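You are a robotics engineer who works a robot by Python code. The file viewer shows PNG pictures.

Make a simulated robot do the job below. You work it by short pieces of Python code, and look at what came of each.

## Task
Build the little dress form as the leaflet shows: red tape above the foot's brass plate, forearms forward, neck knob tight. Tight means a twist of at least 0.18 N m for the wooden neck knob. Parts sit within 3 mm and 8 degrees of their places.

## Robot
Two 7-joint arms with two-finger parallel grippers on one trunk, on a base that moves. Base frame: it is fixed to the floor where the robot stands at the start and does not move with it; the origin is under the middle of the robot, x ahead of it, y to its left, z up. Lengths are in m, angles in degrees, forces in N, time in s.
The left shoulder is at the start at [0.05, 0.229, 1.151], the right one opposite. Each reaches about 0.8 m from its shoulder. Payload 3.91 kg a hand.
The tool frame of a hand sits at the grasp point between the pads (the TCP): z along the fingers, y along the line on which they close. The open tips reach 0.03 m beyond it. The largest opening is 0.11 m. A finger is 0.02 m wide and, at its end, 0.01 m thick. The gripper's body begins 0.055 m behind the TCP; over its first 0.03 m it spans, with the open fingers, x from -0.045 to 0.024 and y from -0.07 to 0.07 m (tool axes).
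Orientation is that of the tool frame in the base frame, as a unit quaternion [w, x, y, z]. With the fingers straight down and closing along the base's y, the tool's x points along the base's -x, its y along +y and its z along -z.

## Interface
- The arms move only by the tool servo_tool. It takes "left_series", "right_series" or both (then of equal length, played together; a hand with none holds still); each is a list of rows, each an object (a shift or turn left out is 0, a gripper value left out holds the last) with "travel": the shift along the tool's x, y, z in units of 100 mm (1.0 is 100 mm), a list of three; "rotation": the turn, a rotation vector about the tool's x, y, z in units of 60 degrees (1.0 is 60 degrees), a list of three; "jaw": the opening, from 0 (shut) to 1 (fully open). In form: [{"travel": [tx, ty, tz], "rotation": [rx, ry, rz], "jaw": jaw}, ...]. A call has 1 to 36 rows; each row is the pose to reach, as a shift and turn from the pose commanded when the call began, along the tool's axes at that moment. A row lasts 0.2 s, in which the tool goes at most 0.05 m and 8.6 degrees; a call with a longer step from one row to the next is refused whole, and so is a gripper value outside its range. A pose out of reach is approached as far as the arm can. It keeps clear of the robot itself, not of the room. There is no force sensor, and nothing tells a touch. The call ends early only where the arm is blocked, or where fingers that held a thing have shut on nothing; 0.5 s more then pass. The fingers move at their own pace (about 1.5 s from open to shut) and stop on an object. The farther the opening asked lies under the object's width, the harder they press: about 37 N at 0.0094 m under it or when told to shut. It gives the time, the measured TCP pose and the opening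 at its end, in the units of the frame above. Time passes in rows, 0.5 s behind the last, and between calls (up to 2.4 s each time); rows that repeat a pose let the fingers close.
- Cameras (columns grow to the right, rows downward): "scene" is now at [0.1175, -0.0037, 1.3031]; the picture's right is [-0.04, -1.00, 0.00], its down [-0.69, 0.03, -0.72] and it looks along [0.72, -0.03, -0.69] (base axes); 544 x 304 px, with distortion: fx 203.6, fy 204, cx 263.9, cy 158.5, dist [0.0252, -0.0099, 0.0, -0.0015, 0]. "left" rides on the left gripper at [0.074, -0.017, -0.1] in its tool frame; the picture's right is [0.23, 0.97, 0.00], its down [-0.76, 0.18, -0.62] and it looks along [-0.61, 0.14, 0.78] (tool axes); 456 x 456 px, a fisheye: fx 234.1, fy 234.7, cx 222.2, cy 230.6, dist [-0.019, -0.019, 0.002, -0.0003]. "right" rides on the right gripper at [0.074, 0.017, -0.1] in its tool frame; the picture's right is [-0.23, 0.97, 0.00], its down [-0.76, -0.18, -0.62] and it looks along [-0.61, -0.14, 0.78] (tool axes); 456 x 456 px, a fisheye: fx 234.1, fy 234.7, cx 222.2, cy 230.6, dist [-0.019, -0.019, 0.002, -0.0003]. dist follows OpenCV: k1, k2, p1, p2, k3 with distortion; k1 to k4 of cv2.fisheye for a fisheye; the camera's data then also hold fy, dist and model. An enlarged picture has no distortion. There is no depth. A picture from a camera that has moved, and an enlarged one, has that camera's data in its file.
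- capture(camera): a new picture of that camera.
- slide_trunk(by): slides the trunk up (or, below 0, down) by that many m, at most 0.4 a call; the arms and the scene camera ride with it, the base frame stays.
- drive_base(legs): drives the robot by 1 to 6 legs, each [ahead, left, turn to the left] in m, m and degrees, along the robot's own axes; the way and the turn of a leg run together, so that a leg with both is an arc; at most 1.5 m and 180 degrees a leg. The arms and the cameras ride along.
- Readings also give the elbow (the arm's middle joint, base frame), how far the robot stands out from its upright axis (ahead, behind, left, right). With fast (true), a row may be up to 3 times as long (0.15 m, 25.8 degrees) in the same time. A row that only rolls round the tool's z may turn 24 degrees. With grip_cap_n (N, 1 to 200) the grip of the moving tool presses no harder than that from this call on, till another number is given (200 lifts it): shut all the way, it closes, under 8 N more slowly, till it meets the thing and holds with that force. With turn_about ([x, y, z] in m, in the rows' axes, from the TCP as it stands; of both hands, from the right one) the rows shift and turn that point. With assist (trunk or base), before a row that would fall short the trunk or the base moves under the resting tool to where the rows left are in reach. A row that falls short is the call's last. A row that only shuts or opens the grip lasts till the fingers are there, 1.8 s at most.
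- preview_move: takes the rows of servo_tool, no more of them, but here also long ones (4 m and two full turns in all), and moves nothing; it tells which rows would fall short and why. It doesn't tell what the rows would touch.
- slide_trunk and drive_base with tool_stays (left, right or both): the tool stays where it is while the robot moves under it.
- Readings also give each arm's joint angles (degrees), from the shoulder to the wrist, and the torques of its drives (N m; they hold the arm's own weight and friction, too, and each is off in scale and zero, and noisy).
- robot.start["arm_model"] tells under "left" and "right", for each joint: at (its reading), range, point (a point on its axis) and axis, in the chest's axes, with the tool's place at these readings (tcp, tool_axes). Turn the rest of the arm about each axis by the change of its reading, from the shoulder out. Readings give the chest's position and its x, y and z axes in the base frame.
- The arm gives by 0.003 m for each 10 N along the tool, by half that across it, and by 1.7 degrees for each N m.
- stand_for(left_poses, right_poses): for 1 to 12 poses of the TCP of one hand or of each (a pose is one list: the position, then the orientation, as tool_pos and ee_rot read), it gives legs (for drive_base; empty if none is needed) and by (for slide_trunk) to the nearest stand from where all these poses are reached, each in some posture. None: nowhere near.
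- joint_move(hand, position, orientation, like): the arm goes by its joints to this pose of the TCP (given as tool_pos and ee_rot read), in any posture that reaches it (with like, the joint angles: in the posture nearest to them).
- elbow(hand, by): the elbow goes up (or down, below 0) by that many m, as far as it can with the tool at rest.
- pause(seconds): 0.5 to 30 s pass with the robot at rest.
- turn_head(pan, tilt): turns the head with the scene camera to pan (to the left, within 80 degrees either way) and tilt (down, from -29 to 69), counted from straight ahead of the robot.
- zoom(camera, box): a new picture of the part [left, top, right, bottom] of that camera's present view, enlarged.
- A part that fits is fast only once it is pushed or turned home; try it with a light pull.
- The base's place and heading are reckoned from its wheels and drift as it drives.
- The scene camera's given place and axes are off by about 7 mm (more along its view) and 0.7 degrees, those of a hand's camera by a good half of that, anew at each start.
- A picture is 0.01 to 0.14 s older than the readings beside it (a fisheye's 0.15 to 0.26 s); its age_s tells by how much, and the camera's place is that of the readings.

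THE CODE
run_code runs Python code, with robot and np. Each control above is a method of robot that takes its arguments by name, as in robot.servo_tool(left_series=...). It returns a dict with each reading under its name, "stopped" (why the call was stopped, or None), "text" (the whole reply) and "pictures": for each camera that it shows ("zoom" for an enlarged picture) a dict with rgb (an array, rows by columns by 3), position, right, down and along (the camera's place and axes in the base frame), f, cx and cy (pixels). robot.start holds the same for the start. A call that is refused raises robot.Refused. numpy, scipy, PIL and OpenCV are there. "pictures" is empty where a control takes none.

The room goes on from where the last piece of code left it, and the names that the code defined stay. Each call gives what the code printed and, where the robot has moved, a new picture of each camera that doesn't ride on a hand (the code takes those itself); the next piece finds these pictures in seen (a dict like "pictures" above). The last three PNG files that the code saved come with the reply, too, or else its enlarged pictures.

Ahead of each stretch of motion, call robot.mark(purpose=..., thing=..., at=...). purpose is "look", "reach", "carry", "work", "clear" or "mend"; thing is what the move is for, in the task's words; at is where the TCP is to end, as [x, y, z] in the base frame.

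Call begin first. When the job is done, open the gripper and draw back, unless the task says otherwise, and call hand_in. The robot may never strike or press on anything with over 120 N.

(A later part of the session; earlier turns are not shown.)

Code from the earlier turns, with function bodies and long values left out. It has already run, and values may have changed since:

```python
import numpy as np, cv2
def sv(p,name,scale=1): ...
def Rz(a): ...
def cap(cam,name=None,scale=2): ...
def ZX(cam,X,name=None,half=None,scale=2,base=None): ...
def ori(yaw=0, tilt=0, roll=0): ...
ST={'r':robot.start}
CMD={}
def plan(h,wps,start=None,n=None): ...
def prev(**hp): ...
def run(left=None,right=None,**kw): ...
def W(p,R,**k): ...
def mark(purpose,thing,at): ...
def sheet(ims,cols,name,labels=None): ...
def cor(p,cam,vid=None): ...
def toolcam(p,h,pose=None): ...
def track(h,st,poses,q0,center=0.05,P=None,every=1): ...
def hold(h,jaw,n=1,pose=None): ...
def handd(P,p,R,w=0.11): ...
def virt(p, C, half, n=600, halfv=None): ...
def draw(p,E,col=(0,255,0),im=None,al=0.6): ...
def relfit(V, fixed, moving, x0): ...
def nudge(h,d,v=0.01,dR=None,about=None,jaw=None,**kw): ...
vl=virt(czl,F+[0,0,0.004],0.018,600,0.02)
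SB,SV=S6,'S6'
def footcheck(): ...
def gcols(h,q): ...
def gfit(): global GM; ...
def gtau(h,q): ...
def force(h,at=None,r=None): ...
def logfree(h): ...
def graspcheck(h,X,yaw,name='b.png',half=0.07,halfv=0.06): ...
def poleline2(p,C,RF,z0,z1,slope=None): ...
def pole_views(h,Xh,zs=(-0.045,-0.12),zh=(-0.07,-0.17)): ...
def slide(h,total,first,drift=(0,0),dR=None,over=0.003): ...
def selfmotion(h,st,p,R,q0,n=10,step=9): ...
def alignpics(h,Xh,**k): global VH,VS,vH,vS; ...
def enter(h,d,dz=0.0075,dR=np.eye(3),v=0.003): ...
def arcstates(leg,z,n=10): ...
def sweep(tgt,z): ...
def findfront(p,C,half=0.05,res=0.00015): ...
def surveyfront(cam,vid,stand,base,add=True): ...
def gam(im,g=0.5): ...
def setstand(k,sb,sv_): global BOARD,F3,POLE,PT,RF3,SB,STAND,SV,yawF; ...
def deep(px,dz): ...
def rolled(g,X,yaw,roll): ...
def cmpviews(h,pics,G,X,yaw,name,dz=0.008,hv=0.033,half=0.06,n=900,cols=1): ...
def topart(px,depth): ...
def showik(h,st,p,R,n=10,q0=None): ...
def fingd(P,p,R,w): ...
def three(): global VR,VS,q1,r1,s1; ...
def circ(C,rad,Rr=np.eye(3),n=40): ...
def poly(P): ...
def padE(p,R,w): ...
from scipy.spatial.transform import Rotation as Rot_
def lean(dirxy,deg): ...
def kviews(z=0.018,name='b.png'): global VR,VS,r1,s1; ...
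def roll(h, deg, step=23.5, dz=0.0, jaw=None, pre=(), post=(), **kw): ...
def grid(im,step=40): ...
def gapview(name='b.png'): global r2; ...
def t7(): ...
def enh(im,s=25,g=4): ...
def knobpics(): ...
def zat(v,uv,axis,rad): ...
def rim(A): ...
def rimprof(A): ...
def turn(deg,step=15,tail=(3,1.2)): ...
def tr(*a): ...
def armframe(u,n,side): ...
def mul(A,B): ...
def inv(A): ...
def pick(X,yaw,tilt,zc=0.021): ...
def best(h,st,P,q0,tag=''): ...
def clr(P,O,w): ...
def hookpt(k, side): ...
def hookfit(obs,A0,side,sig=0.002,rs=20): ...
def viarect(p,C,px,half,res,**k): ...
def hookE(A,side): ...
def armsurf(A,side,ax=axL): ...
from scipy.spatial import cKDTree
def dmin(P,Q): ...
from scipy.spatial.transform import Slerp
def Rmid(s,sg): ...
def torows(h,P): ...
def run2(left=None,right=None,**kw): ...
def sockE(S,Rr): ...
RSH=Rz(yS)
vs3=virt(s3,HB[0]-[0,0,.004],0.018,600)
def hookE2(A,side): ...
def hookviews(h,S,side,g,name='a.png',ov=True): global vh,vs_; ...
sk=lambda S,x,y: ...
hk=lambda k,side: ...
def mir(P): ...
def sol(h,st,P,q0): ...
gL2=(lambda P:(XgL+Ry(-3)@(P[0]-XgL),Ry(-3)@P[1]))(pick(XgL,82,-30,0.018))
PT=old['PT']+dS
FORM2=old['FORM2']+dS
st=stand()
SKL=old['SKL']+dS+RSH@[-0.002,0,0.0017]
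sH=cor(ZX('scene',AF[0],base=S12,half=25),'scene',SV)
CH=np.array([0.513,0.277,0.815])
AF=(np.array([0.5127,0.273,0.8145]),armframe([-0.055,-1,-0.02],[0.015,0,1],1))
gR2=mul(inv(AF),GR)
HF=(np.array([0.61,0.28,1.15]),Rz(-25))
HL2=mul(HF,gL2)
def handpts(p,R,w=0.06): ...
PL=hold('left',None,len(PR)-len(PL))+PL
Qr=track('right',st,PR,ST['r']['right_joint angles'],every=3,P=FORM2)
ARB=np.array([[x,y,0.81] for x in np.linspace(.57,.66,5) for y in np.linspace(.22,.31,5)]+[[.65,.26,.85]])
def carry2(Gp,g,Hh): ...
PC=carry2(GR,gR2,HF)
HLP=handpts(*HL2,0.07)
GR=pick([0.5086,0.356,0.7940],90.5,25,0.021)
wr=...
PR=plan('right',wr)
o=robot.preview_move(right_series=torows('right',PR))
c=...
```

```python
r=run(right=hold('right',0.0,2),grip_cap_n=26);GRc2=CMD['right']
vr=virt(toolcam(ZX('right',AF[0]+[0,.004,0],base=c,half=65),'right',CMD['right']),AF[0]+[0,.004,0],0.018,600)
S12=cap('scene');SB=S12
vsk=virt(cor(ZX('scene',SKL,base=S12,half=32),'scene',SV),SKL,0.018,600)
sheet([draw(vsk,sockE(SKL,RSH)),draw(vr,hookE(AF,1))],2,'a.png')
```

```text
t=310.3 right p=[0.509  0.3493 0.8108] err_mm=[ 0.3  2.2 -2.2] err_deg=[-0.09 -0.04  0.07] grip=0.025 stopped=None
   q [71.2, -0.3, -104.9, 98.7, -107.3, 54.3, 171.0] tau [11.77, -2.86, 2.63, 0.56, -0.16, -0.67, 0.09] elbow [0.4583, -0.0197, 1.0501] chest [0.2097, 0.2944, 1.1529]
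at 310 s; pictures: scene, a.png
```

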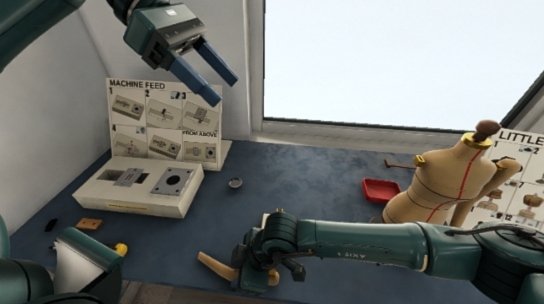

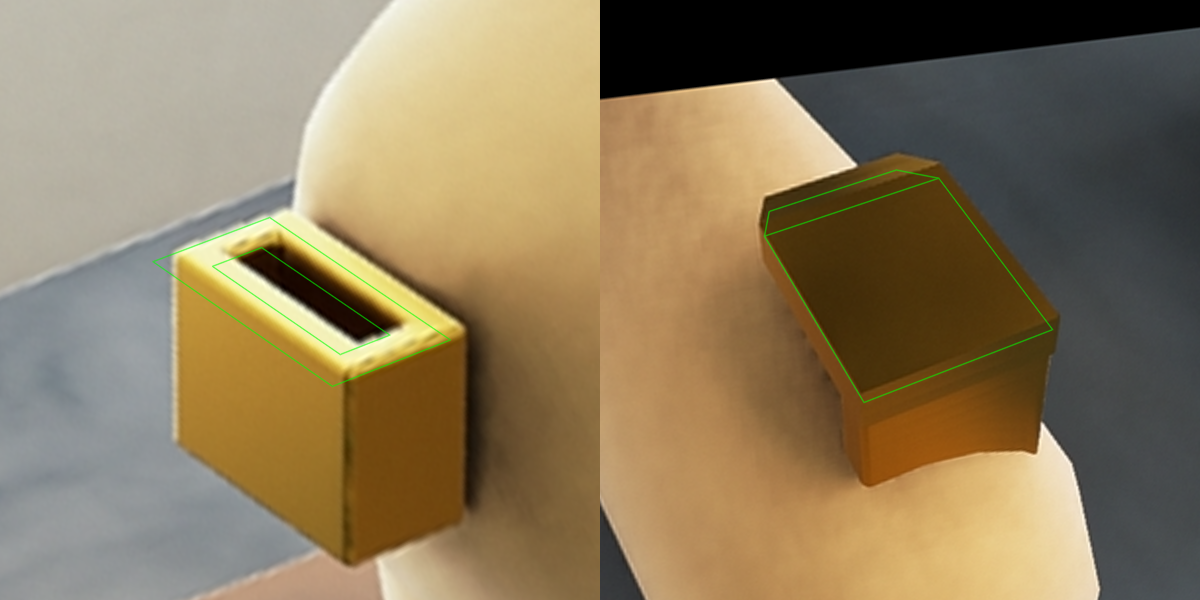

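```python
obsF=[(vr,k,uv) for k,uv in [('rf',(459,316)),('rb',(261,394)),('tf',(338,163)),('tb',(158,226))]]+[(sH,k,viarect(sH,CH,px,0.02,0.00005)) for k,px in [('rf',(549,289)),('rb',(533,531)),('tf',(269,273)),('tb',(254,515))]]
AF2=hookfit(obsF,AF,1,rs=1.5)
gR2=mul(inv(AF2),GRc2)
SKL=SKL+np.array(vsk['right'])*0.00095-np.array(vsk['down'])*0.0006
HF=(np.array([0.61,0.28,1.15]),Rz(-25));HL2=mul(HF,gL2);HR2=mul(HF,gR2)
PC=carry2(GRc2,gR2,HF)
p,R=CMD['left'];PL=plan('left',[W(HL2[0]-HL2[1][:,2]*0.04,HL2[1],v=0.015,r=0.02),W(HL2[0]-HL2[1][:,2]*0.003,HL2[1],v=0.012,r=0),W(*HL2,v=0.003)]);PL=hold('left',None,len(PC)-len(PL))+PL;print(len(PC),len(PL))
_=track('right',st,PC,ST['r']['right_joint angles'],every=3,P=FORM2)
print([(int(1e3*dmin(S_,ARB)),int(1e3*dmin(S_,HLP)),int(1e3*dmin(handpts(a,b_,.025),HLP))) for (a,b_,j),l in zip(PC,PL) for S_,HLP in [(armsurf(mul((a,b_),inv(gR2)),1),handpts(l[0],l[1],0.07))]])
print(robot.preview_move(right_series=torows('right',PC),left_series=torows('left',PL))['text'][:600])
```

```text
dpos mm [-0.8 -1.4  2.8] drot [-1.3 -0.9  0.2] sd [0.1 0.1 0.2] [0.3 0.3 0.1] shift [ 0.5 -1.4  0.3] res 0.9
34 34
0 [0.5087 0.3471 0.8192] [  65.    2.  -98.  100. -112.   62.  169.] err 0.0 0.0 el [ 0.44 -0.03  1.02] clr 0.081
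3 [0.5136 0.343  0.8633] [  49.    2.  -77.  104. -120.   82.  169.] err 0.0 0.0 el [ 0.4  -0.01  0.95] clr 0.133
6 [0.5273 0.3313 0.9053] [  23.  -12.  -48.  108. -143.  108.  170.] err 0.0 0.0 el [0.33 0.09 0.88] clr 0.192
9 [0.541  0.317  0.9371] [  12.  -21.  -34.  112. -153.  113.  170.] err 17.6 6.7 el [0.29 0.15 0.88] clr 0.157
12 [0.5547 0.3009 0.9606] [   9.  -21.  -23.  115. -149.  113.  170.] err 52.9 20.1 el [0.28 0.15 0.87] clr 0.113
15 [0.5682 0.2844 0.9817] [   9.  -21.  -13.  113. -142.  113.  170.] err 87.1 35.0 el [0.28 0.15 0.87] clr 0.069
18 [0.5789 0.2714 0.9985] [  12.  -21.   -2.  104. -134.  113.  170.] err 120.4 50.4 el [0.29 0.14 0.87] clr 0.024
21 [0.5868 0.2618 1.0112] [ -22.  -21.  -17.  111. -108.   57.  170.] err 107.6 63.6 el [0.14 0.2  0.88] clr 0.186
24 [0.5932 0.2542 1.0215] [ 66.  28. -71. 115.  82. -46. 139.] err 0.0 0.0 el [ 0.38 -0.15  1.04] clr 0.084
27 [0.6002 0.2488 1.0337] [ 59.  27. -63. 117.  76. -48. 163.] err 0.0 0.0 el [ 0.37 -0.14  1.01] clr 0.087
30 [0.6127 0.269  1.0625] [ 49.  13. -48. 115.  66. -65. 169.] err 0.0 0.0 el [ 0.38 -0.07  0.96] clr 0.092
33 [0.6182 0.2807 1.0747] [ 45.   5. -42. 113.  62. -73. 167.] err 0.0 0.0 el [ 0.39 -0.03  0.95] clr 0.098
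[(47, 372, 175), (47, 360, 166), (51, 346, 157), (57, 328, 152), (63, 311, 148), (71, 295, 146), (79, 280, 148), (87, 268, 151), (94, 258, 155), (99, 249, 153), (94, 241, 145), (90, 233, 138), (80, 227, 134), (70, 222, 133), (62, 215, 134), (55, 208, 136), (50, 198, 136), (46, 187, 133), (44, 175, 132), (43, 163, 134), (44, 152, 138), (47, 143, 140), (52, 134, 139), (57, 122, 136), (63, 105, 131), (70, 90, 127), (78, 75, 119), (87, 62, 107), (100, 44, 94), (109, 26, 78), (119, 19, 54), (129, 19, 31), (131, 19, 24), (131, 19, 22)]
right hand would fall short: row 8, 9, 10, 11, 12, 13, 14, 15, 16, 17, 18, 19, 20, 21, 22, 23, 24, 25, 26, 27, 28, 29, 30, 31, 32, 33, 34 (row 8: the arm would meet the robot's body; short by 0.014 m and 8.0 degrees; another posture of the arm reaches the last pose; with assist the robot looks for a place from which the rows are in reach)
at 310 s; pictures: scene
```

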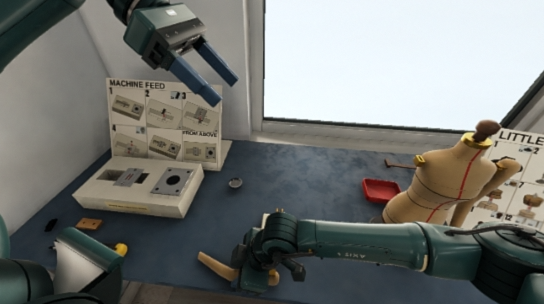

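```python
def carry2(Gp,g,Hh,sg=-1):
    p,R=Gp;HRr=mul(Hh,g);bk=Hh[1]@[0,-1,0]
    Rm=lambda s:Slerp([0,1],Rot_.from_matrix([R,HRr[1]@Rz(-sg*180)]))(s).as_matrix()@Rz(sg*180*s)
    return plan('right',[W(p+[0,0,0.035],R@Rz(-2),v=0.015,r=0.01),W(np.array([0.535,0.325,0.93]),Rm(.22),v=0.04,r=0.04),W(np.array([0.58,0.28,1.0]),Rm(.6),v=0.04,r=0.03),W(HRr[0]+bk*0.03-[0,0,0.03],HRr[1],v=0.04,r=0.015),W(HRr[0]+bk*0.003-[0,0,0.002],HRr[1],v=0.014,r=0),W(*HRr,v=0.003)],start=Gp)
PC=carry2(GRc2,gR2,HF)
PL=plan('left',[W(HL2[0]-HL2[1][:,2]*0.04,HL2[1],v=0.015,r=0.02),W(HL2[0]-HL2[1][:,2]*0.003,HL2[1],v=0.012,r=0),W(*HL2,v=0.003)]);PL=hold('left',None,len(PC)-len(PL))+PL;print(len(PC),len(PL))
_=track('right',st,PC,ST['r']['right_joint angles'],every=3,P=FORM2)
print([(int(1e3*dmin(S_,ARB)),int(1e3*S_[:,0].min()),int(1e3*dmin(S_,HLP)),int(1e3*dmin(handpts(a,b_,.025),HLP))) for (a,b_,j),l in zip(PC,PL) for S_,HLP in [(armsurf(mul((a,b_),inv(gR2)),1),handpts(l[0],l[1],0.07))]])
print(robot.preview_move(right_series=torows('right',PC),left_series=torows('left',PL))['text'][:600])
A_,B_=handpts(*HR2,.025),handpts(*HL2,.028);dd,ii=cKDTree(B_).query(A_);k=dd.argmin();print(dd[k],(A_[k]-HR2[0])@HR2[1],(B_[ii[k]]-HL2[0])@HL2[1])
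print('camera to camera',np.linalg.norm(HR2[0]+HR2[1]@[.083,.019,-.112]-HL2[0]-HL2[1]@[.083,-.019,-.112]))
```

```text
29 29
0 [0.5087 0.3471 0.8192] [  66.    2.  -99.  100. -111.   61.  169.] err 0.0 0.0 el [ 0.45 -0.03  1.02] clr 0.079
3 [0.5144 0.3423 0.8658] [  63.    4.  -89.  105. -112.   70.  160.] err 0.0 0.0 el [ 0.44 -0.03  1.01] clr 0.085
6 [0.5313 0.3278 0.9156] [  67.    8.  -84.  110. -109.   68.  137.] err 0.0 0.0 el [ 0.44 -0.06  1.03] clr 0.086
9 [0.5477 0.3122 0.9493] [  71.   13.  -82.  113. -107.   63.  116.] err 0.0 0.0 el [ 0.43 -0.08  1.05] clr 0.091
12 [0.5638 0.2962 0.9748] [  74.   17.  -82.  114. -105.   57.   92.] err 0.0 0.0 el [ 0.43 -0.11  1.07] clr 0.096
15 [0.5779 0.282  0.9972] [  75.   22.  -81.  115. -103.   51.   68.] err 0.0 0.0 el [ 0.41 -0.13  1.08] clr 0.098
18 [0.5885 0.2712 1.015 ] [  76.   25.  -81.  116. -104.   45.   46.] err 0.0 0.0 el [ 0.4  -0.14  1.09] clr 0.1
21 [0.5973 0.2621 1.0303] [  77.   28.  -81.  117. -106.   39.   25.] err 0.0 0.0 el [ 0.39 -0.15  1.09] clr 0.1
24 [0.6087 0.2608 1.0526] [  78.   29.  -81.  116. -102.   33.    1.] err 0.0 0.0 el [ 0.39 -0.16  1.1 ] clr 0.095
27 [0.6178 0.2798 1.0741] [  80.   25.  -79.  114. -103.   35.    3.] err 0.0 0.0 el [ 0.41 -0.14  1.11] clr 0.097
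28 [0.6182 0.2807 1.0747] [  80.   24.  -79.  113. -103.   35.    4.] err 0.0 0.0 el [ 0.41 -0.14  1.11] clr 0.097
[(47, 493, 372, 175), (46, 493, 360, 166), (49, 495, 346, 156), (45, 500, 326, 149), (50, 505, 308, 146), (60, 509, 289, 147), (75, 511, 274, 147), (82, 512, 260, 137), (84, 508, 247, 130), (91, 504, 236, 127), (101, 501, 225, 128), (111, 498, 215, 131), (120, 497, 205, 130), (129, 496, 191, 128), (135, 497, 177, 125), (139, 499, 165, 124), (140, 503, 155, 124), (139, 507, 145, 126), (133, 513, 130, 122), (126, 521, 110, 112), (121, 531, 88, 103), (118, 541, 68, 97), (117, 553, 51, 94), (111, 567, 37, 87), (110, 580, 26, 78), (119, 585, 19, 54), (129, 589, 19, 31), (131, 590, 19, 24), (131, 590, 19, 22)]
every row is in reach
0.020652075807200732 [ 0.01    0.0245 -0.002 ] [-0.01  -0.026  0.03 ]
camera to camera 0.10314869126119214
at 310 s; pictures: scene
```

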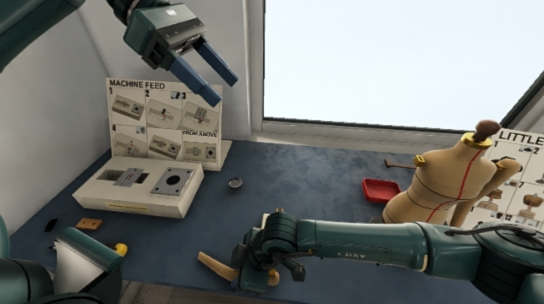

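```python
mark('carry','second arm',HR2[0])
r=run2(left=PL,right=PC)
b=cap('left');c=cap('right');S12=cap('scene');SB=S12;sv(np.hstack([b['rgb'],c['rgb']]),'b.png',1.3)
def three2():
    global vl,vr,vs3
    C=HF[0]-[0,0,.004]
    vl=virt(toolcam(ZX('left',C,base=b,half=60),'left',CMD['left']),C,0.018,600);vr=virt(toolcam(ZX('right',C,base=c,half=65),'right',CMD['right']),C,0.018,600);vs3=virt(cor(ZX('scene',C,base=S12,half=28),'scene',SV),C,0.018,600)
    sheet([draw(v_,hookE2(HF,1)) for v_ in (vl,vr,vs3)]+[vs3['rgb']],2,'a.png')
three2()
```

```text
t=316.7 left p=[0.6284 0.3041 1.131 ] err_mm=[ 0.6 -0.2 -0.6] err_deg=[-0.37 -0.13 -0.08] grip=0.07 stopped=None
   q [105.3, 57.0, -81.5, 111.0, 124.9, -83.3, 135.1] tau [11.03, -0.94, 5.54, -1.44, 0.55, 0.5, 0.05] elbow [0.5871, 0.6617, 1.2029] chest [0.2096, 0.2946, 1.1508]
t=316.7 right p=[0.6206 0.2845 1.0728] err_mm=[ 2.4  3.8 -1.9] err_deg=[-0.16 -0.12  0.28] grip=0.025 stopped=None
   q [95.4, 23.9, -95.4, 112.2, -97.4, 20.7, 7.9] tau [15.14, 0.68, 4.01, -0.94, -0.29, -1.53, 0.13] elbow [0.4101, -0.1388, 1.1774] chest [0.2096, 0.2946, 1.1508]
at 317 s; pictures: scene, b.png, a.png
```

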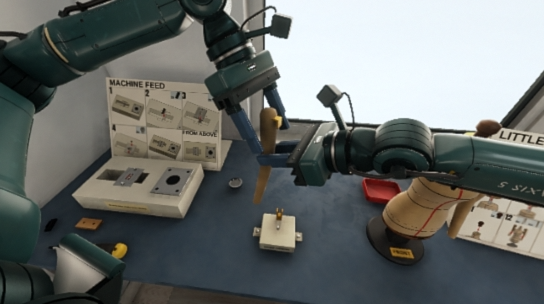

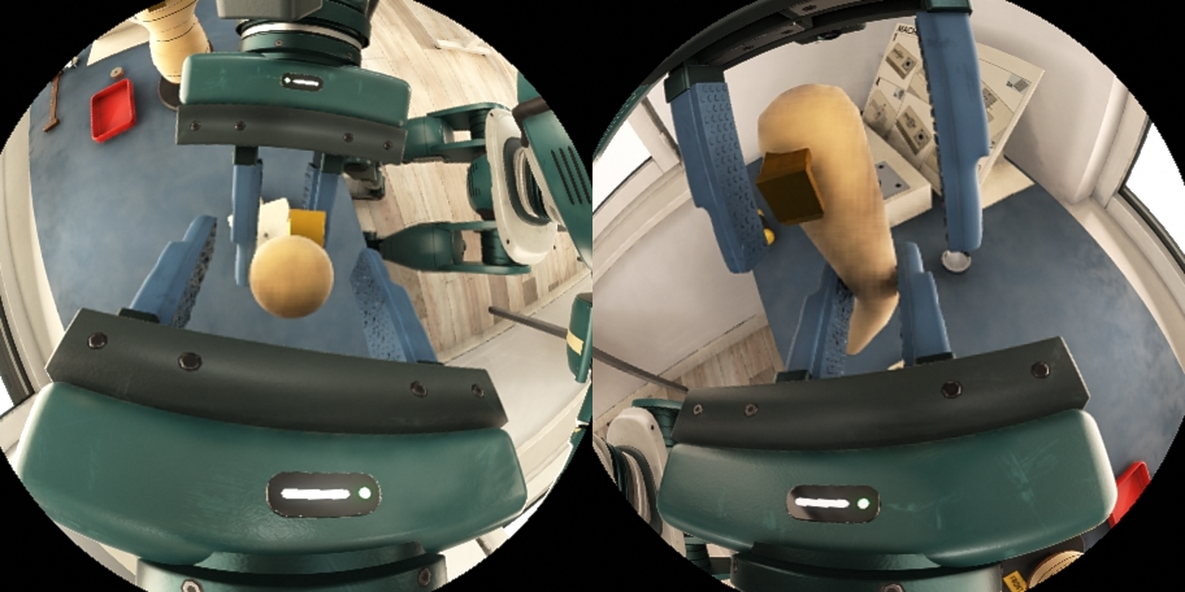

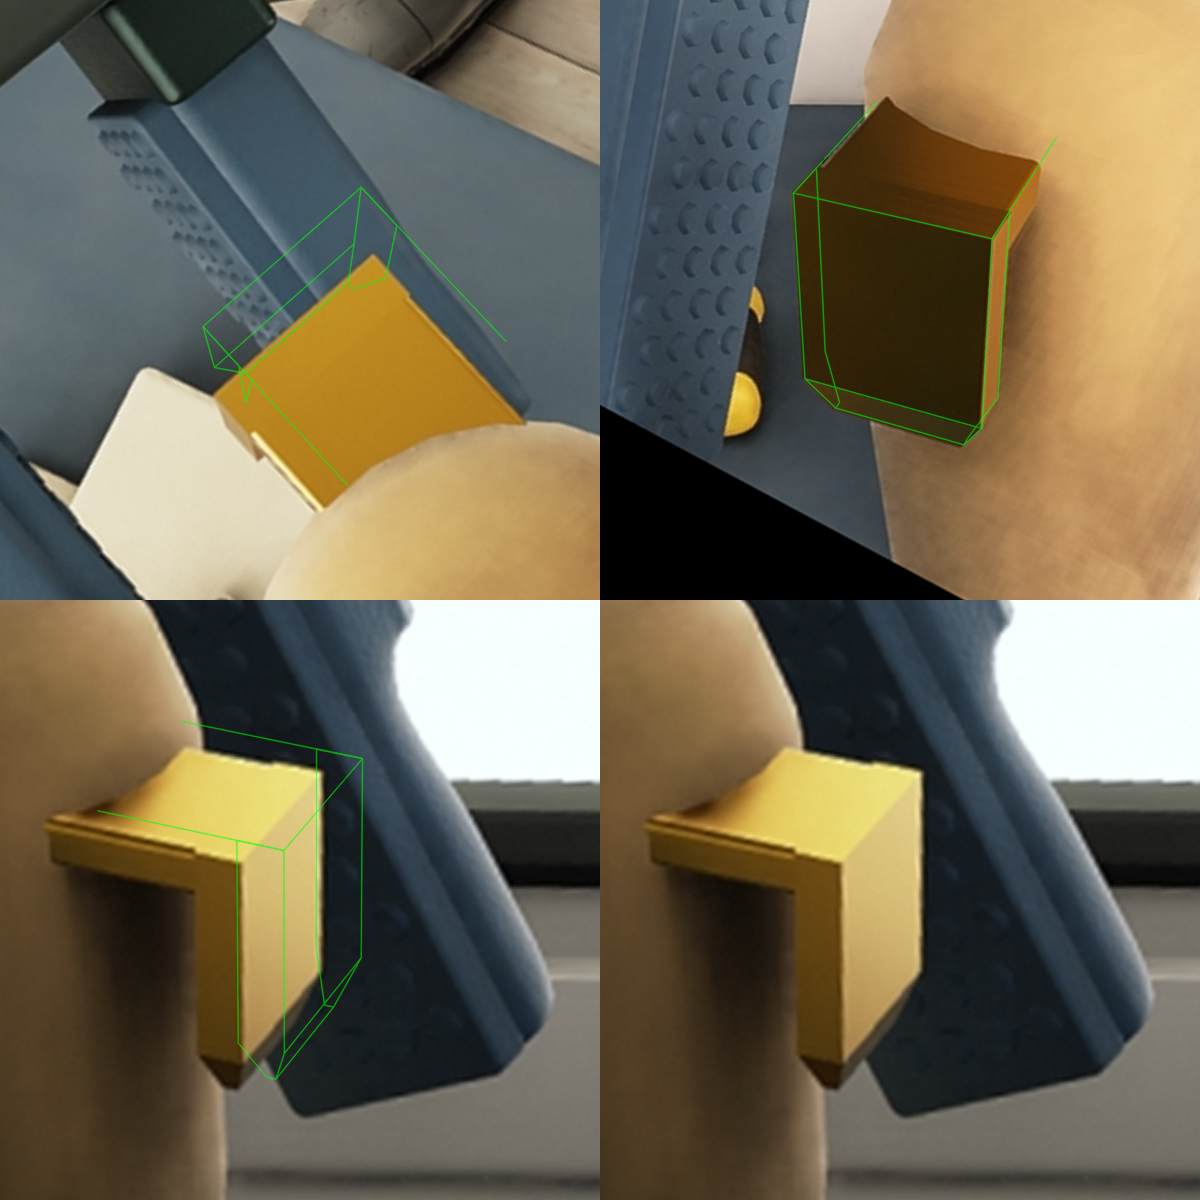

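```python
d=HF[1]@np.array([0.0019,0.004,-0.001]);p,R=CMD['left']
mark('reach','second arm (pass to the left hand)',p+d)
r=run(left=[(p+d*0.6,R,0.055),(p+d,R,0.045),(p+d,R,0.0),(p+d,R,0.0)],grip_cap_n=32)
if 0.024<r['left_grip_width']<0.034:
    mark('clear','second arm (right hand lets go)',CMD['right'][0])
    r=run(right=hold('right',0.05,1))
GLc2=CMD['left'];HF=(HF[0]+d,HF[1]);three2()
```

```text
t=318.4 left p=[0.6305 0.3077 1.1283] err_mm=[-0.8  0.6 -2.3] err_deg=[-0.09 -0.07  0.14] grip=0.0284 stopped=None
   q [105.0, 57.4, -81.5, 110.5, 124.8, -83.8, 134.4] tau [11.12, -1.04, 5.45, -1.49, 0.51, 0.54, 0.08] elbow [0.588, 0.6658, 1.2024] chest [0.2096, 0.2946, 1.1508]
t=319.2 right p=[0.6205 0.2842 1.0728] err_mm=[ 2.3  3.5 -1.9] err_deg=[-0.08 -0.06  0.33] grip=0.0502 stopped=None
   q [95.4, 23.9, -95.4, 112.2, -97.3, 20.6, 7.7] tau [14.61, 0.11, 3.79, -1.23, -0.15, -1.28, 0.08] elbow [0.4101, -0.1388, 1.1774] chest [0.2096, 0.2946, 1.1508]
at 319 s; pictures: scene, a.png
```

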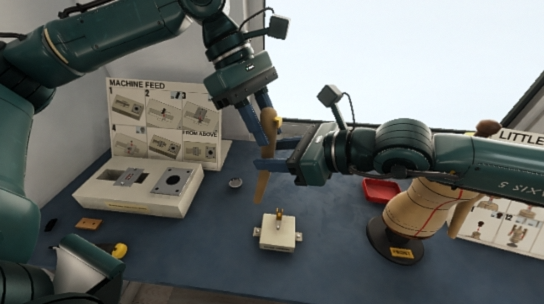

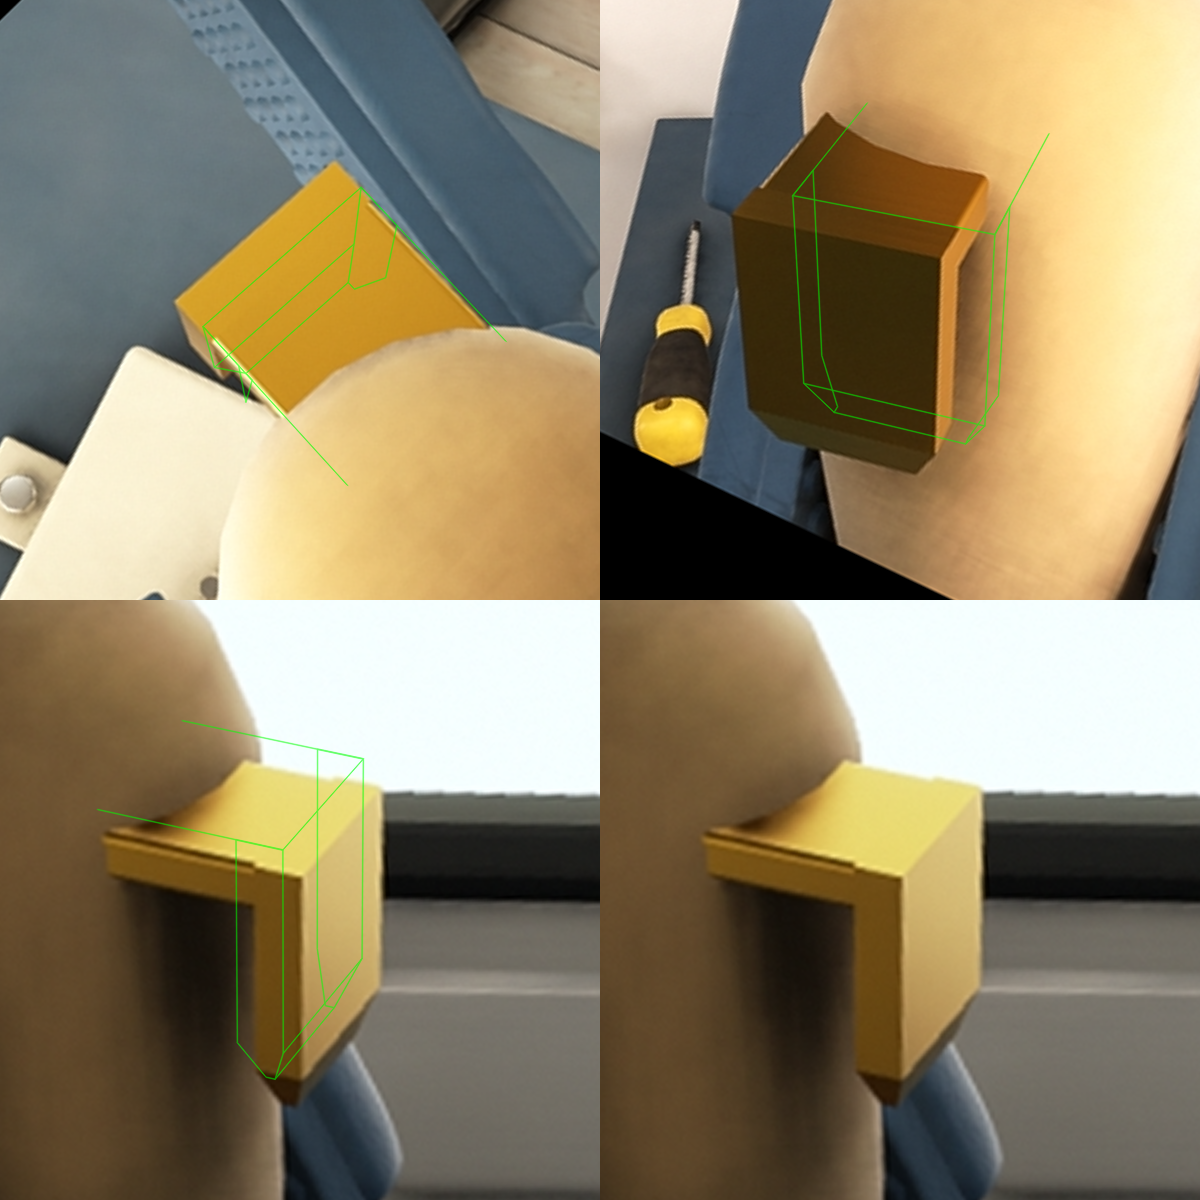

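```python
obs4=[(vl,'rf',(334,161)),(vl,'rb',(174,301))]+[(vr,k,uv) for k,uv in [('rf',(133,214)),('rb',(341,258)),('tf',(149,409)),('tb',(335,455))]]+[(vs3,k,uv) for k,uv in [('rf',(302,277)),('rb',(382,187)),('tf',(303,479)),('tb',(381,388))]]
HF3=hookfit(obs4,HF,1,sig=0.002,rs=2.5)
gLm=mul(inv(HF3),GLc2);hovL=mul((SKL+[0,0,0.020],RSH),gLm);print(hovL[0])
p,R=CMD['right'];bk=HF[1]@[0,-1,0]
PR=plan('right',[W(p+bk*0.07,R,v=0.025,r=0.03),W(np.array([0.515,0.13,1.03]),R,v=0.04,r=0.04),W(np.array([0.47,0.0,1.0]),R,v=0.035)])
p,R=CMD['left']
PL=hold('left',None,4)+plan('left',[W(hovL[0]+[0.012,0.11,0.03],hovL[1],v=0.032,r=0.04),W(hovL[0]+[0,0.025,0.006],hovL[1],v=0.028,r=0.012),W(hovL[0]+[0,0.006,0.0],hovL[1],v=0.01,r=0.002),W(hovL[0]+[0,0.0025,0],hovL[1],v=0.0018)])
PR+=[PR[-1]]*(len(PL)-len(PR));print(len(PR),len(PL))
_=track('right',st,PR,ST['r']['right_joint angles'],every=3,P=FORM2);_=track('left',st,PL,ST['r']['left_joint angles'],every=3,P=FORM2)
print([(int(1e3*dmin(handpts(*a[:2]),FORM2)),int(1e3*dmin(np.r_[handpts(*l[:2],.03),S_],handpts(*a[:2]))),int(1e3*dmin(S_,FORM2)),int(1e3*fingd(FORM2,*l[:2],.03)),int(1e3*handd(FORM2,*l[:2]))) for a,l in zip(PR,PL) for S_ in [armsurf(mul(l[:2],inv(gLm)),1)]])
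print(robot.preview_move(right_series=torows('right',PR+PR[-1:]),left_series=torows('left',PL+[(hovL[0]-[0,0.002,0.022],hovL[1],None)]))['text'][:600])
```

```text
dpos mm [-0.6 -1.9  0.8] drot [-0.3  0.5 -0.2] sd [0.1 0.1 0.6] [0.3 0.1 0.2] shift [ 2.7  1.1  0.1  0.5 -0.8  2.1] res 1.4
[0.6496 0.0422 1.0631]
18 18
0 [0.6141 0.2719 1.0747] [ 95.  27. -94. 115. -97.  22.   7.] err 0.0 0.0 el [ 0.4  -0.15  1.17] clr 0.102
3 [0.5812 0.2096 1.0695] [ 91.  41. -92. 123. -87.  24.  -7.] err 0.0 0.0 el [ 0.35 -0.2   1.16] clr 0.104
6 [0.5173 0.1269 1.0312] [ 78.  63. -86. 133. -70.  27. -35.] err 0.0 0.0 el [ 0.23 -0.24  1.12] clr 0.1
9 [0.4832 0.038  1.0088] [ 64.  80. -76. 130. -44.  38. -70.] err 0.0 0.0 el [ 0.14 -0.24  1.13] clr 0.1
12 [0.47 0.   1.  ] [ 60.  86. -74. 126. -36.  43. -81.] err 0.0 0.0 el [ 0.11 -0.24  1.14] clr 0.112
15 [0.47 0.   1.  ] [ 59.  86. -73. 126. -36.  43. -81.] err 0.0 0.0 el [ 0.11 -0.24  1.14] clr 0.112
17 [0.47 0.   1.  ] [ 58.  86. -72. 126. -37.  43. -81.] err 0.0 0.0 el [ 0.11 -0.24  1.14] clr 0.112
0 [0.6313 0.3071 1.1306] [105.  57. -82. 110. 125. -84. 134.] err 0.0 0.0 el [0.59 0.66 1.2 ] clr 0.314
3 [0.6313 0.3071 1.1306] [105.  57. -82. 110. 125. -84. 134.] err 0.0 0.0 el [0.59 0.66 1.2 ] clr 0.314
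6 [0.6445 0.2393 1.1142] [105.  46. -85. 106. 118. -75. 147.] err 0.0 0.0 el [0.61 0.62 1.21] clr 0.248
9 [0.6584 0.1496 1.092 ] [105.  32. -91.  98. 110. -67. 161.] err 0.0 0.0 el [0.63 0.54 1.22] clr 0.159
12 [0.6502 0.0706 1.07  ] [104.  18. -93.  87. 107. -63. 165.] err 0.0 0.0 el [0.64 0.46 1.22] clr 0.079
15 [0.6496 0.0469 1.0631] [103.  13. -94.  82. 107. -62. 164.] err 0.0 0.0 el [0.63 0.44 1.22] clr 0.055
17 [0.6496 0.0447 1.0631] [103.  13. -93.  82. 107. -62. 164.] err 0.0 0.0 el [0.63 0.44 1.22] clr 0.053
[(125, 15, 269, 258, 294), (117, 21, 269, 258, 294), (100, 37, 269, 258, 294), (84, 62, 269, 258, 294), (75, 82, 257, 246, 284), (74, 95, 231, 221, 263), (70, 110, 200, 192, 240), (62, 122, 169, 164, 215), (57, 132, 139, 136, 184), (62, 140, 109, 108, 153), (72, 143, 82, 81, 126), (76, 135, 55, 55, 100), (76, 117, 29, 29, 74), (76, 112, 19, 18, 63), (76, 108, 10, 11, 54), (76, 107, 8, 9, 51), (76, 107, 7, 8, 49), (76, 107, 7, 8, 49)]
every row is in reach
at 319 s; pictures: scene
```

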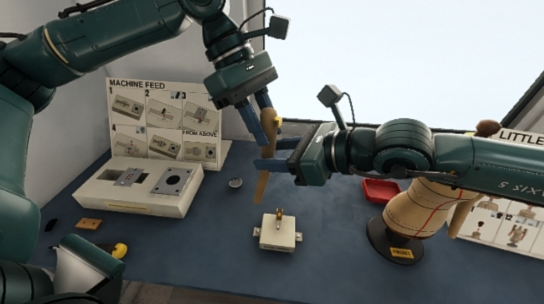

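```python
PL=hold('left',None,4)+plan('left',[W(hovL[0]+[0.012,0.11,0.03],hovL[1],v=0.032,r=0.04),W(hovL[0]+[0,0.025,0.006],hovL[1],v=0.028,r=0.012),W(hovL[0]+[0,0.007,0.0],hovL[1],v=0.01,r=0.002),W(hovL[0]+[0,0.0035,0],hovL[1],v=0.0018)])
mark('carry','second arm',mul((SKL,RSH),gLm)[0])
r=run2(left=PL,right=PR);force('left')
SB=S12=cap('scene')
A=hookviews('left',SKL,1,gLm)
```

```text
t=323.1 left p=[0.6483 0.0467 1.0615] err_mm=[-1.3  1.  -1.6] err_deg=[ 0.02 -0.   -0.13] grip=0.0283 stopped=None
   q [102.0, 13.7, -92.4, 82.6, 105.6, -62.9, 164.8] tau [15.38, 1.1, 6.22, -0.97, 0.2, 0.75, 0.13] elbow [0.6382, 0.438, 1.215] chest [0.2094, 0.2949, 1.1511]
t=323.1 right p=[0.471  0.0005 0.997 ] err_mm=[ 1.   0.5 -3. ] err_deg=[-0.1  -0.09  0.2 ] grip=0.0502 stopped=None
   q [65.2, 84.7, -79.4, 125.7, -36.4, 42.6, -81.1] tau [7.29, 3.74, 2.78, 0.3, 0.77, -0.35, 0.07] elbow [0.1143, -0.2387, 1.1335] chest [0.2094, 0.2949, 1.1511]
   ext F [-0.2  1.8  0.7] M [-0.13 -0.03 -0.02] dtau [-0.49 -0.58  0.03 -0.14 -0.02  0.09  0.04]
at 323 s; pictures: scene, a.png
```

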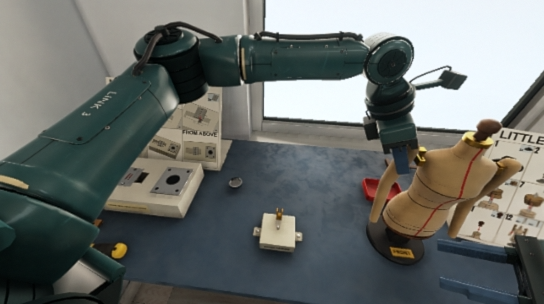

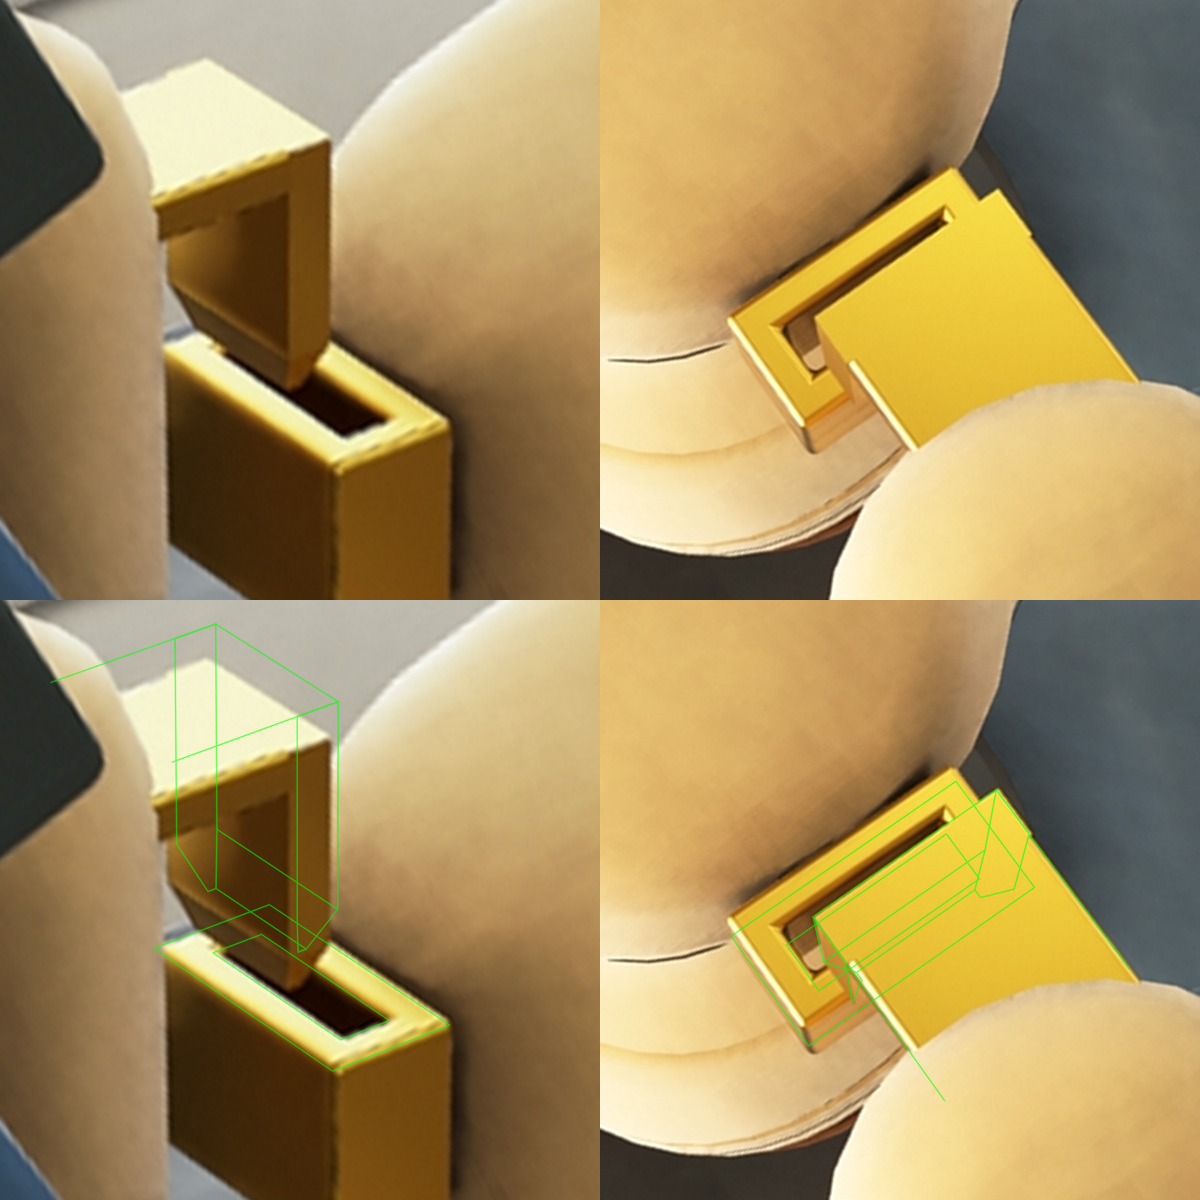

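```python
fixed=[(0,sk(SKL,-1,-1),(451,423)),(0,sk(SKL,-1,1),(337,471)),(0,sk(SKL,1,1),(163,346)),(1,sk(SKL,-1,-1),(353,164)),(1,sk(SKL,1,-1),(125,320)),(1,sk(SKL,1,1),(203,429))]
mov=[(0,hk('rb',1),(206,59)),(0,hk('rf',1),(330,139)),(0,hk('tf',1),(329,346)),(1,hk('rf',1),(399,188)),(1,hk('rb',1),(215,316))]
X=relfit([vs_,vh],fixed,mov,A[0]);e=RSH.T@(X-SKL);print('hook - slot mm',(e*1e3).round(2))
logfree('left');gfit()
if e[2]>0.015:
    r=nudge('left',-RSH@(e*[0.9,0.9,0]),v=0.0015);force('left')
    A=hookviews('left',SKL,1,gLm,ov=False)
```

```text
res [ 1.3  0.6 -0.3 -0.9 -3.1  1.  -0.2 -1.5 -0.2 -1.   0.   0.3  1.6  1.1 -0.  -0.4  0.4 -1.3 -0.3  1.5  0.6  0.4 -0.5  0.5  0.4  0.1  0.2 -0.6] camshift [-1.4  1.6  1.2  0.3  0.7 -1.9] sd [0.07 0.07 0.11]
hook - slot mm [-0.18  4.3  17.8 ]
masses [2.6043 0.5281 1.4076] rms 1.014798043854313
t=324.2 left p=[0.6494 0.0404 1.0619] err_mm=[-0.  -1.4 -1.2] err_deg=[0.02 0.04 0.03] grip=0.0283 stopped=None
   q [101.8, 12.9, -92.4, 81.5, 105.6, -63.0, 164.6] tau [15.59, 1.13, 6.23, -1.14, 0.3, 0.65, 0.04] elbow [0.6317, 0.4293, 1.2121] chest [0.2094, 0.2949, 1.1511]
   ext F [-0.6  1.5  0.1] M [-0.22 -0.16  0.16] dtau [-0.3  -0.55  0.06 -0.32  0.08 -0.02 -0.05]
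at 324 s; pictures: scene, a.png
```

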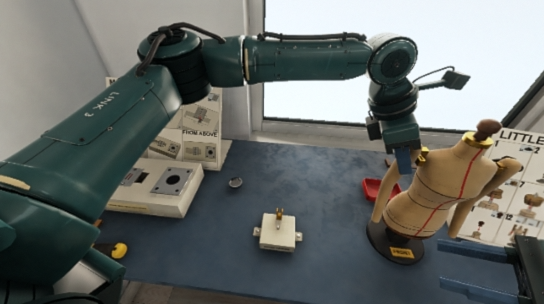

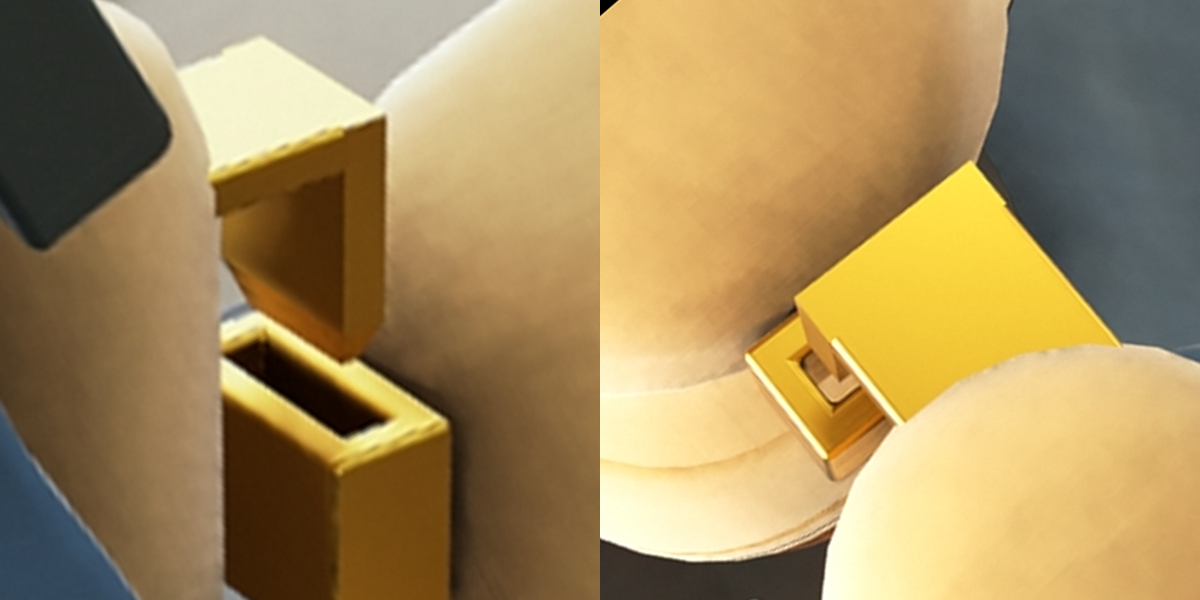

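```python
fixed=[(0,sk(SKL,-1,-1),(451,423)),(0,sk(SKL,-1,1),(337,471)),(1,sk(SKL,1,-1),(144,355)),(1,sk(SKL,1,1),(227,459))]
mov=[(0,hk('rb',1),(262,35)),(0,hk('rf',1),(386,115)),(0,hk('tf',1),(384,321)),(1,hk('rf',1),(372,159)),(1,hk('rb',1),(194,297))]
X=relfit([vs_,vh],fixed,mov,A[0]);e=RSH.T@(X-SKL);print('hook - slot mm',(e*1e3).round(2))
if np.abs(e[:2]).max()<0.0012:
    p,R=CMD['left'];d=-RSH@(e*[0.6,0.6,0])
    r=run(left=plan('left',[W(p+d-[0,0,0.002],R,v=0.002,r=0),W(p+d-[0,0,e[2]-0.011],R,v=0.0018)]));force('left')
    A=hookviews('left',SKL,1,gLm,ov=False)
```

```text
res [ 1.1  0.7 -1.  -0.6 -0.7 -1.2  0.6  1.3  0.3  1.  -0.5 -0.7  0.  -0.4 -0.7  0.7  0.7 -0.8  0.2 -0.1 -0.1  0.   0.2 -0.7] camshift [ 0.5 -0.2 -0.4  0.1  0.5 -2.1] sd [0.09 0.08 0.14]
hook - slot mm [-0.23  0.19 17.97]
t=325.8 left p=[0.6498 0.0431 1.055 ] err_mm=[ 0.3  1.4 -1.1] err_deg=[ 0.01 -0.12  0.07] grip=0.0283 stopped=None
   q [101.2, 13.1, -92.7, 81.8, 105.0, -62.4, 164.6] tau [15.63, 1.38, 6.4, -1.41, 0.2, 0.54, 0.03] elbow [0.635, 0.4341, 1.2089] chest [0.2093, 0.2949, 1.1511]
   ext F [-1.4  1.3 -0.3] M [-0.31 -0.19  0.19] dtau [-0.28 -0.26  0.21 -0.65 -0.02 -0.13 -0.06]
at 326 s; pictures: scene, a.png
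```

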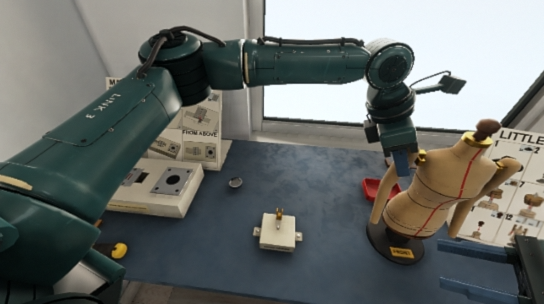

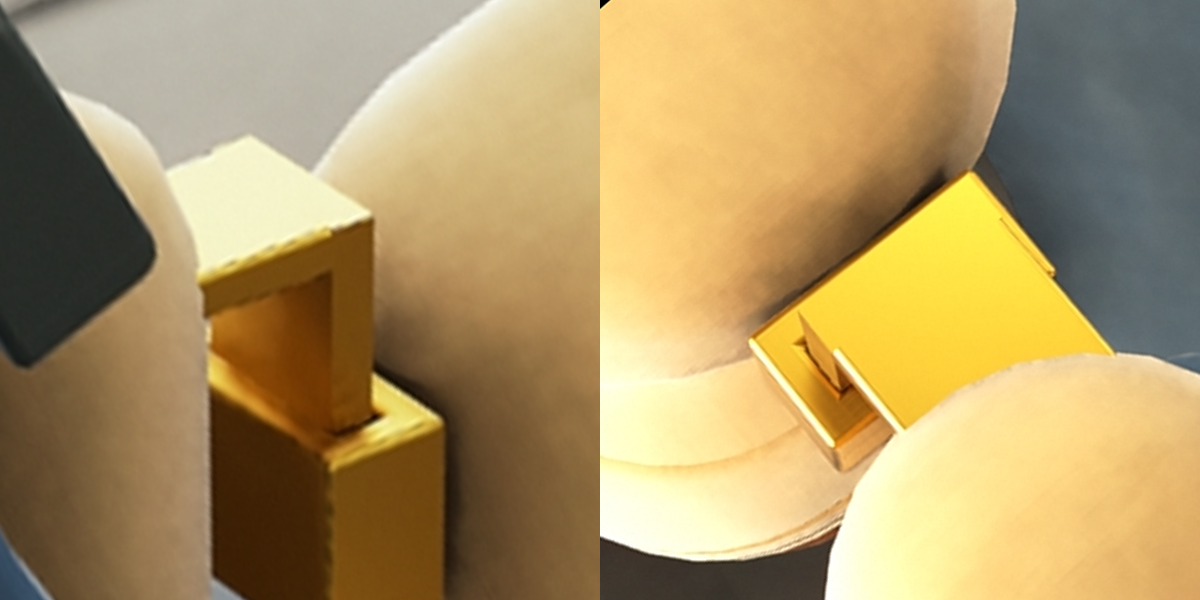

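```python
p,R=CMD['left'];d=RSH@np.array([-0.0004,-0.0004,0])
r=run(left=plan('left',[W(p+d-[0,0,0.003],R,v=0.002,r=0),W(p+d-[0,0,0.009],R,v=0.003,r=0),W(p+d-[0,0,0.012],R,v=0.0016)]));force('left')
A=hookviews('left',SKL,1,gLm,ov=False)
```

```text
t=327.5 left p=[0.6482 0.0423 1.0431] err_mm=[-0.9  1.  -1. ] err_deg=[-0.39 -0.01 -0.04] grip=0.0283 stopped=None
   q [100.1, 13.2, -93.2, 82.5, 103.9, -61.1, 165.0] tau [14.22, 1.4, 5.06, -0.46, 0.19, 0.41, 0.06] elbow [0.6381, 0.4323, 1.2016] chest [0.2092, 0.2952, 1.1511]
   ext F [-0.1  0.1  3.4] M [ 0.04 -0.04  0.05] dtau [-1.69 -0.17 -1.18  0.2  -0.03 -0.26 -0.03]
at 327 s; pictures: scene, a.png
```

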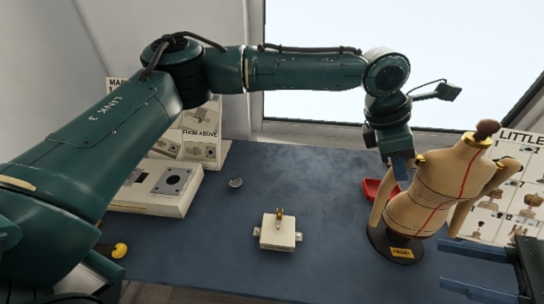

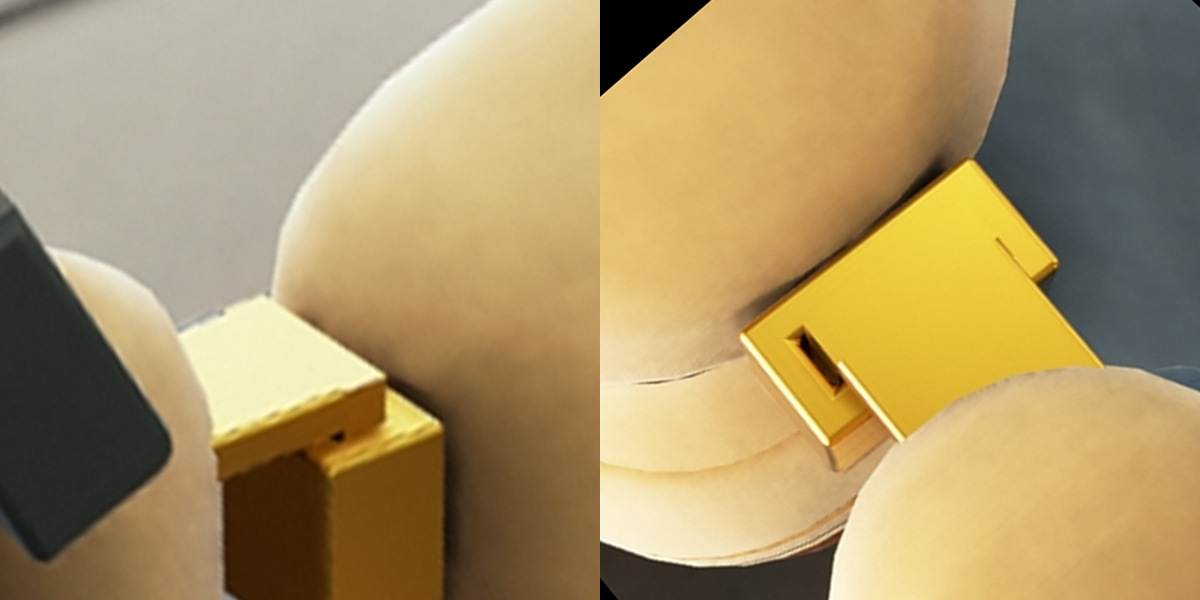

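```python
p,R=CMD['left'];p1=p+[0,0,0.0008];out=-R[:,0]*[1,1,0];out/=np.linalg.norm(out)
PL=plan('left',[W(p1+out*0.05+[0,0,0.02],R,v=0.018,r=0.025,jaw=0.06),W(np.array([0.64,0.22,1.10]),R,v=0.035,jaw=0.08)],start=(p1,R))
FORM3=np.r_[FORM2,armsurf((SKL,RSH),1)];clr(PL,FORM3,0.05)
mark('clear','second arm',PL[-1][0])
r=run(left=[(p1,R,None),(p1,R,0.05)])
if not r['stopped'] and r['left_grip_width']>0.045: r=run(left=PL)
S13=cap('scene');b=cap('left');c=cap('right')
C=PT-[0,0,0.14]
f1=virt(cor(ZX('scene',C,base=S13,half=150),'scene',SV),C,0.14,600,0.2)
f2_=virt(toolcam(ZX('left',C,base=b,half=130),'left',CMD['left']),C,0.14,600,0.2)
sv(np.hstack([f1['rgb'],f2_['rgb']]),'a.png');sv(np.hstack([b['rgb'],c['rgb']]),'b.png',1.3)
```

```text
[(14, 37), (15, 48), (21, 63), (38, 79), (58, 108), (83, 136), (109, 161), (134, 184), (146, 195)]
t=328.3 left p=[0.6475 0.0417 1.0426] err_mm=[-1.6  0.4 -2.3] err_deg=[-0.39 -0.01 -0.04] grip=0.0506 stopped=None
   q [101.2, 13.2, -94.8, 82.6, 105.3, -59.9, 164.7] tau [15.21, 1.56, 6.15, -0.73, 0.24, 0.57, 0.07] elbow [0.6353, 0.4344, 1.2071] chest [0.2095, 0.2949, 1.1506]
t=331.3 left p=[0.6399 0.2229 1.0982] err_mm=[-0.1  2.9 -1.8] err_deg=[-0.39 -0.01 -0.04] grip=0.0799 stopped=None
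   q [106.7, 46.0, -89.2, 111.2, 110.8, -68.4, 162.7] tau [12.11, -0.43, 5.76, -1.69, 0.26, 0.56, 0.01] elbow [0.6137, 0.6097, 1.2187] chest [0.2096, 0.2948, 1.1515]
at 331 s; pictures: scene, a.png, b.png
```

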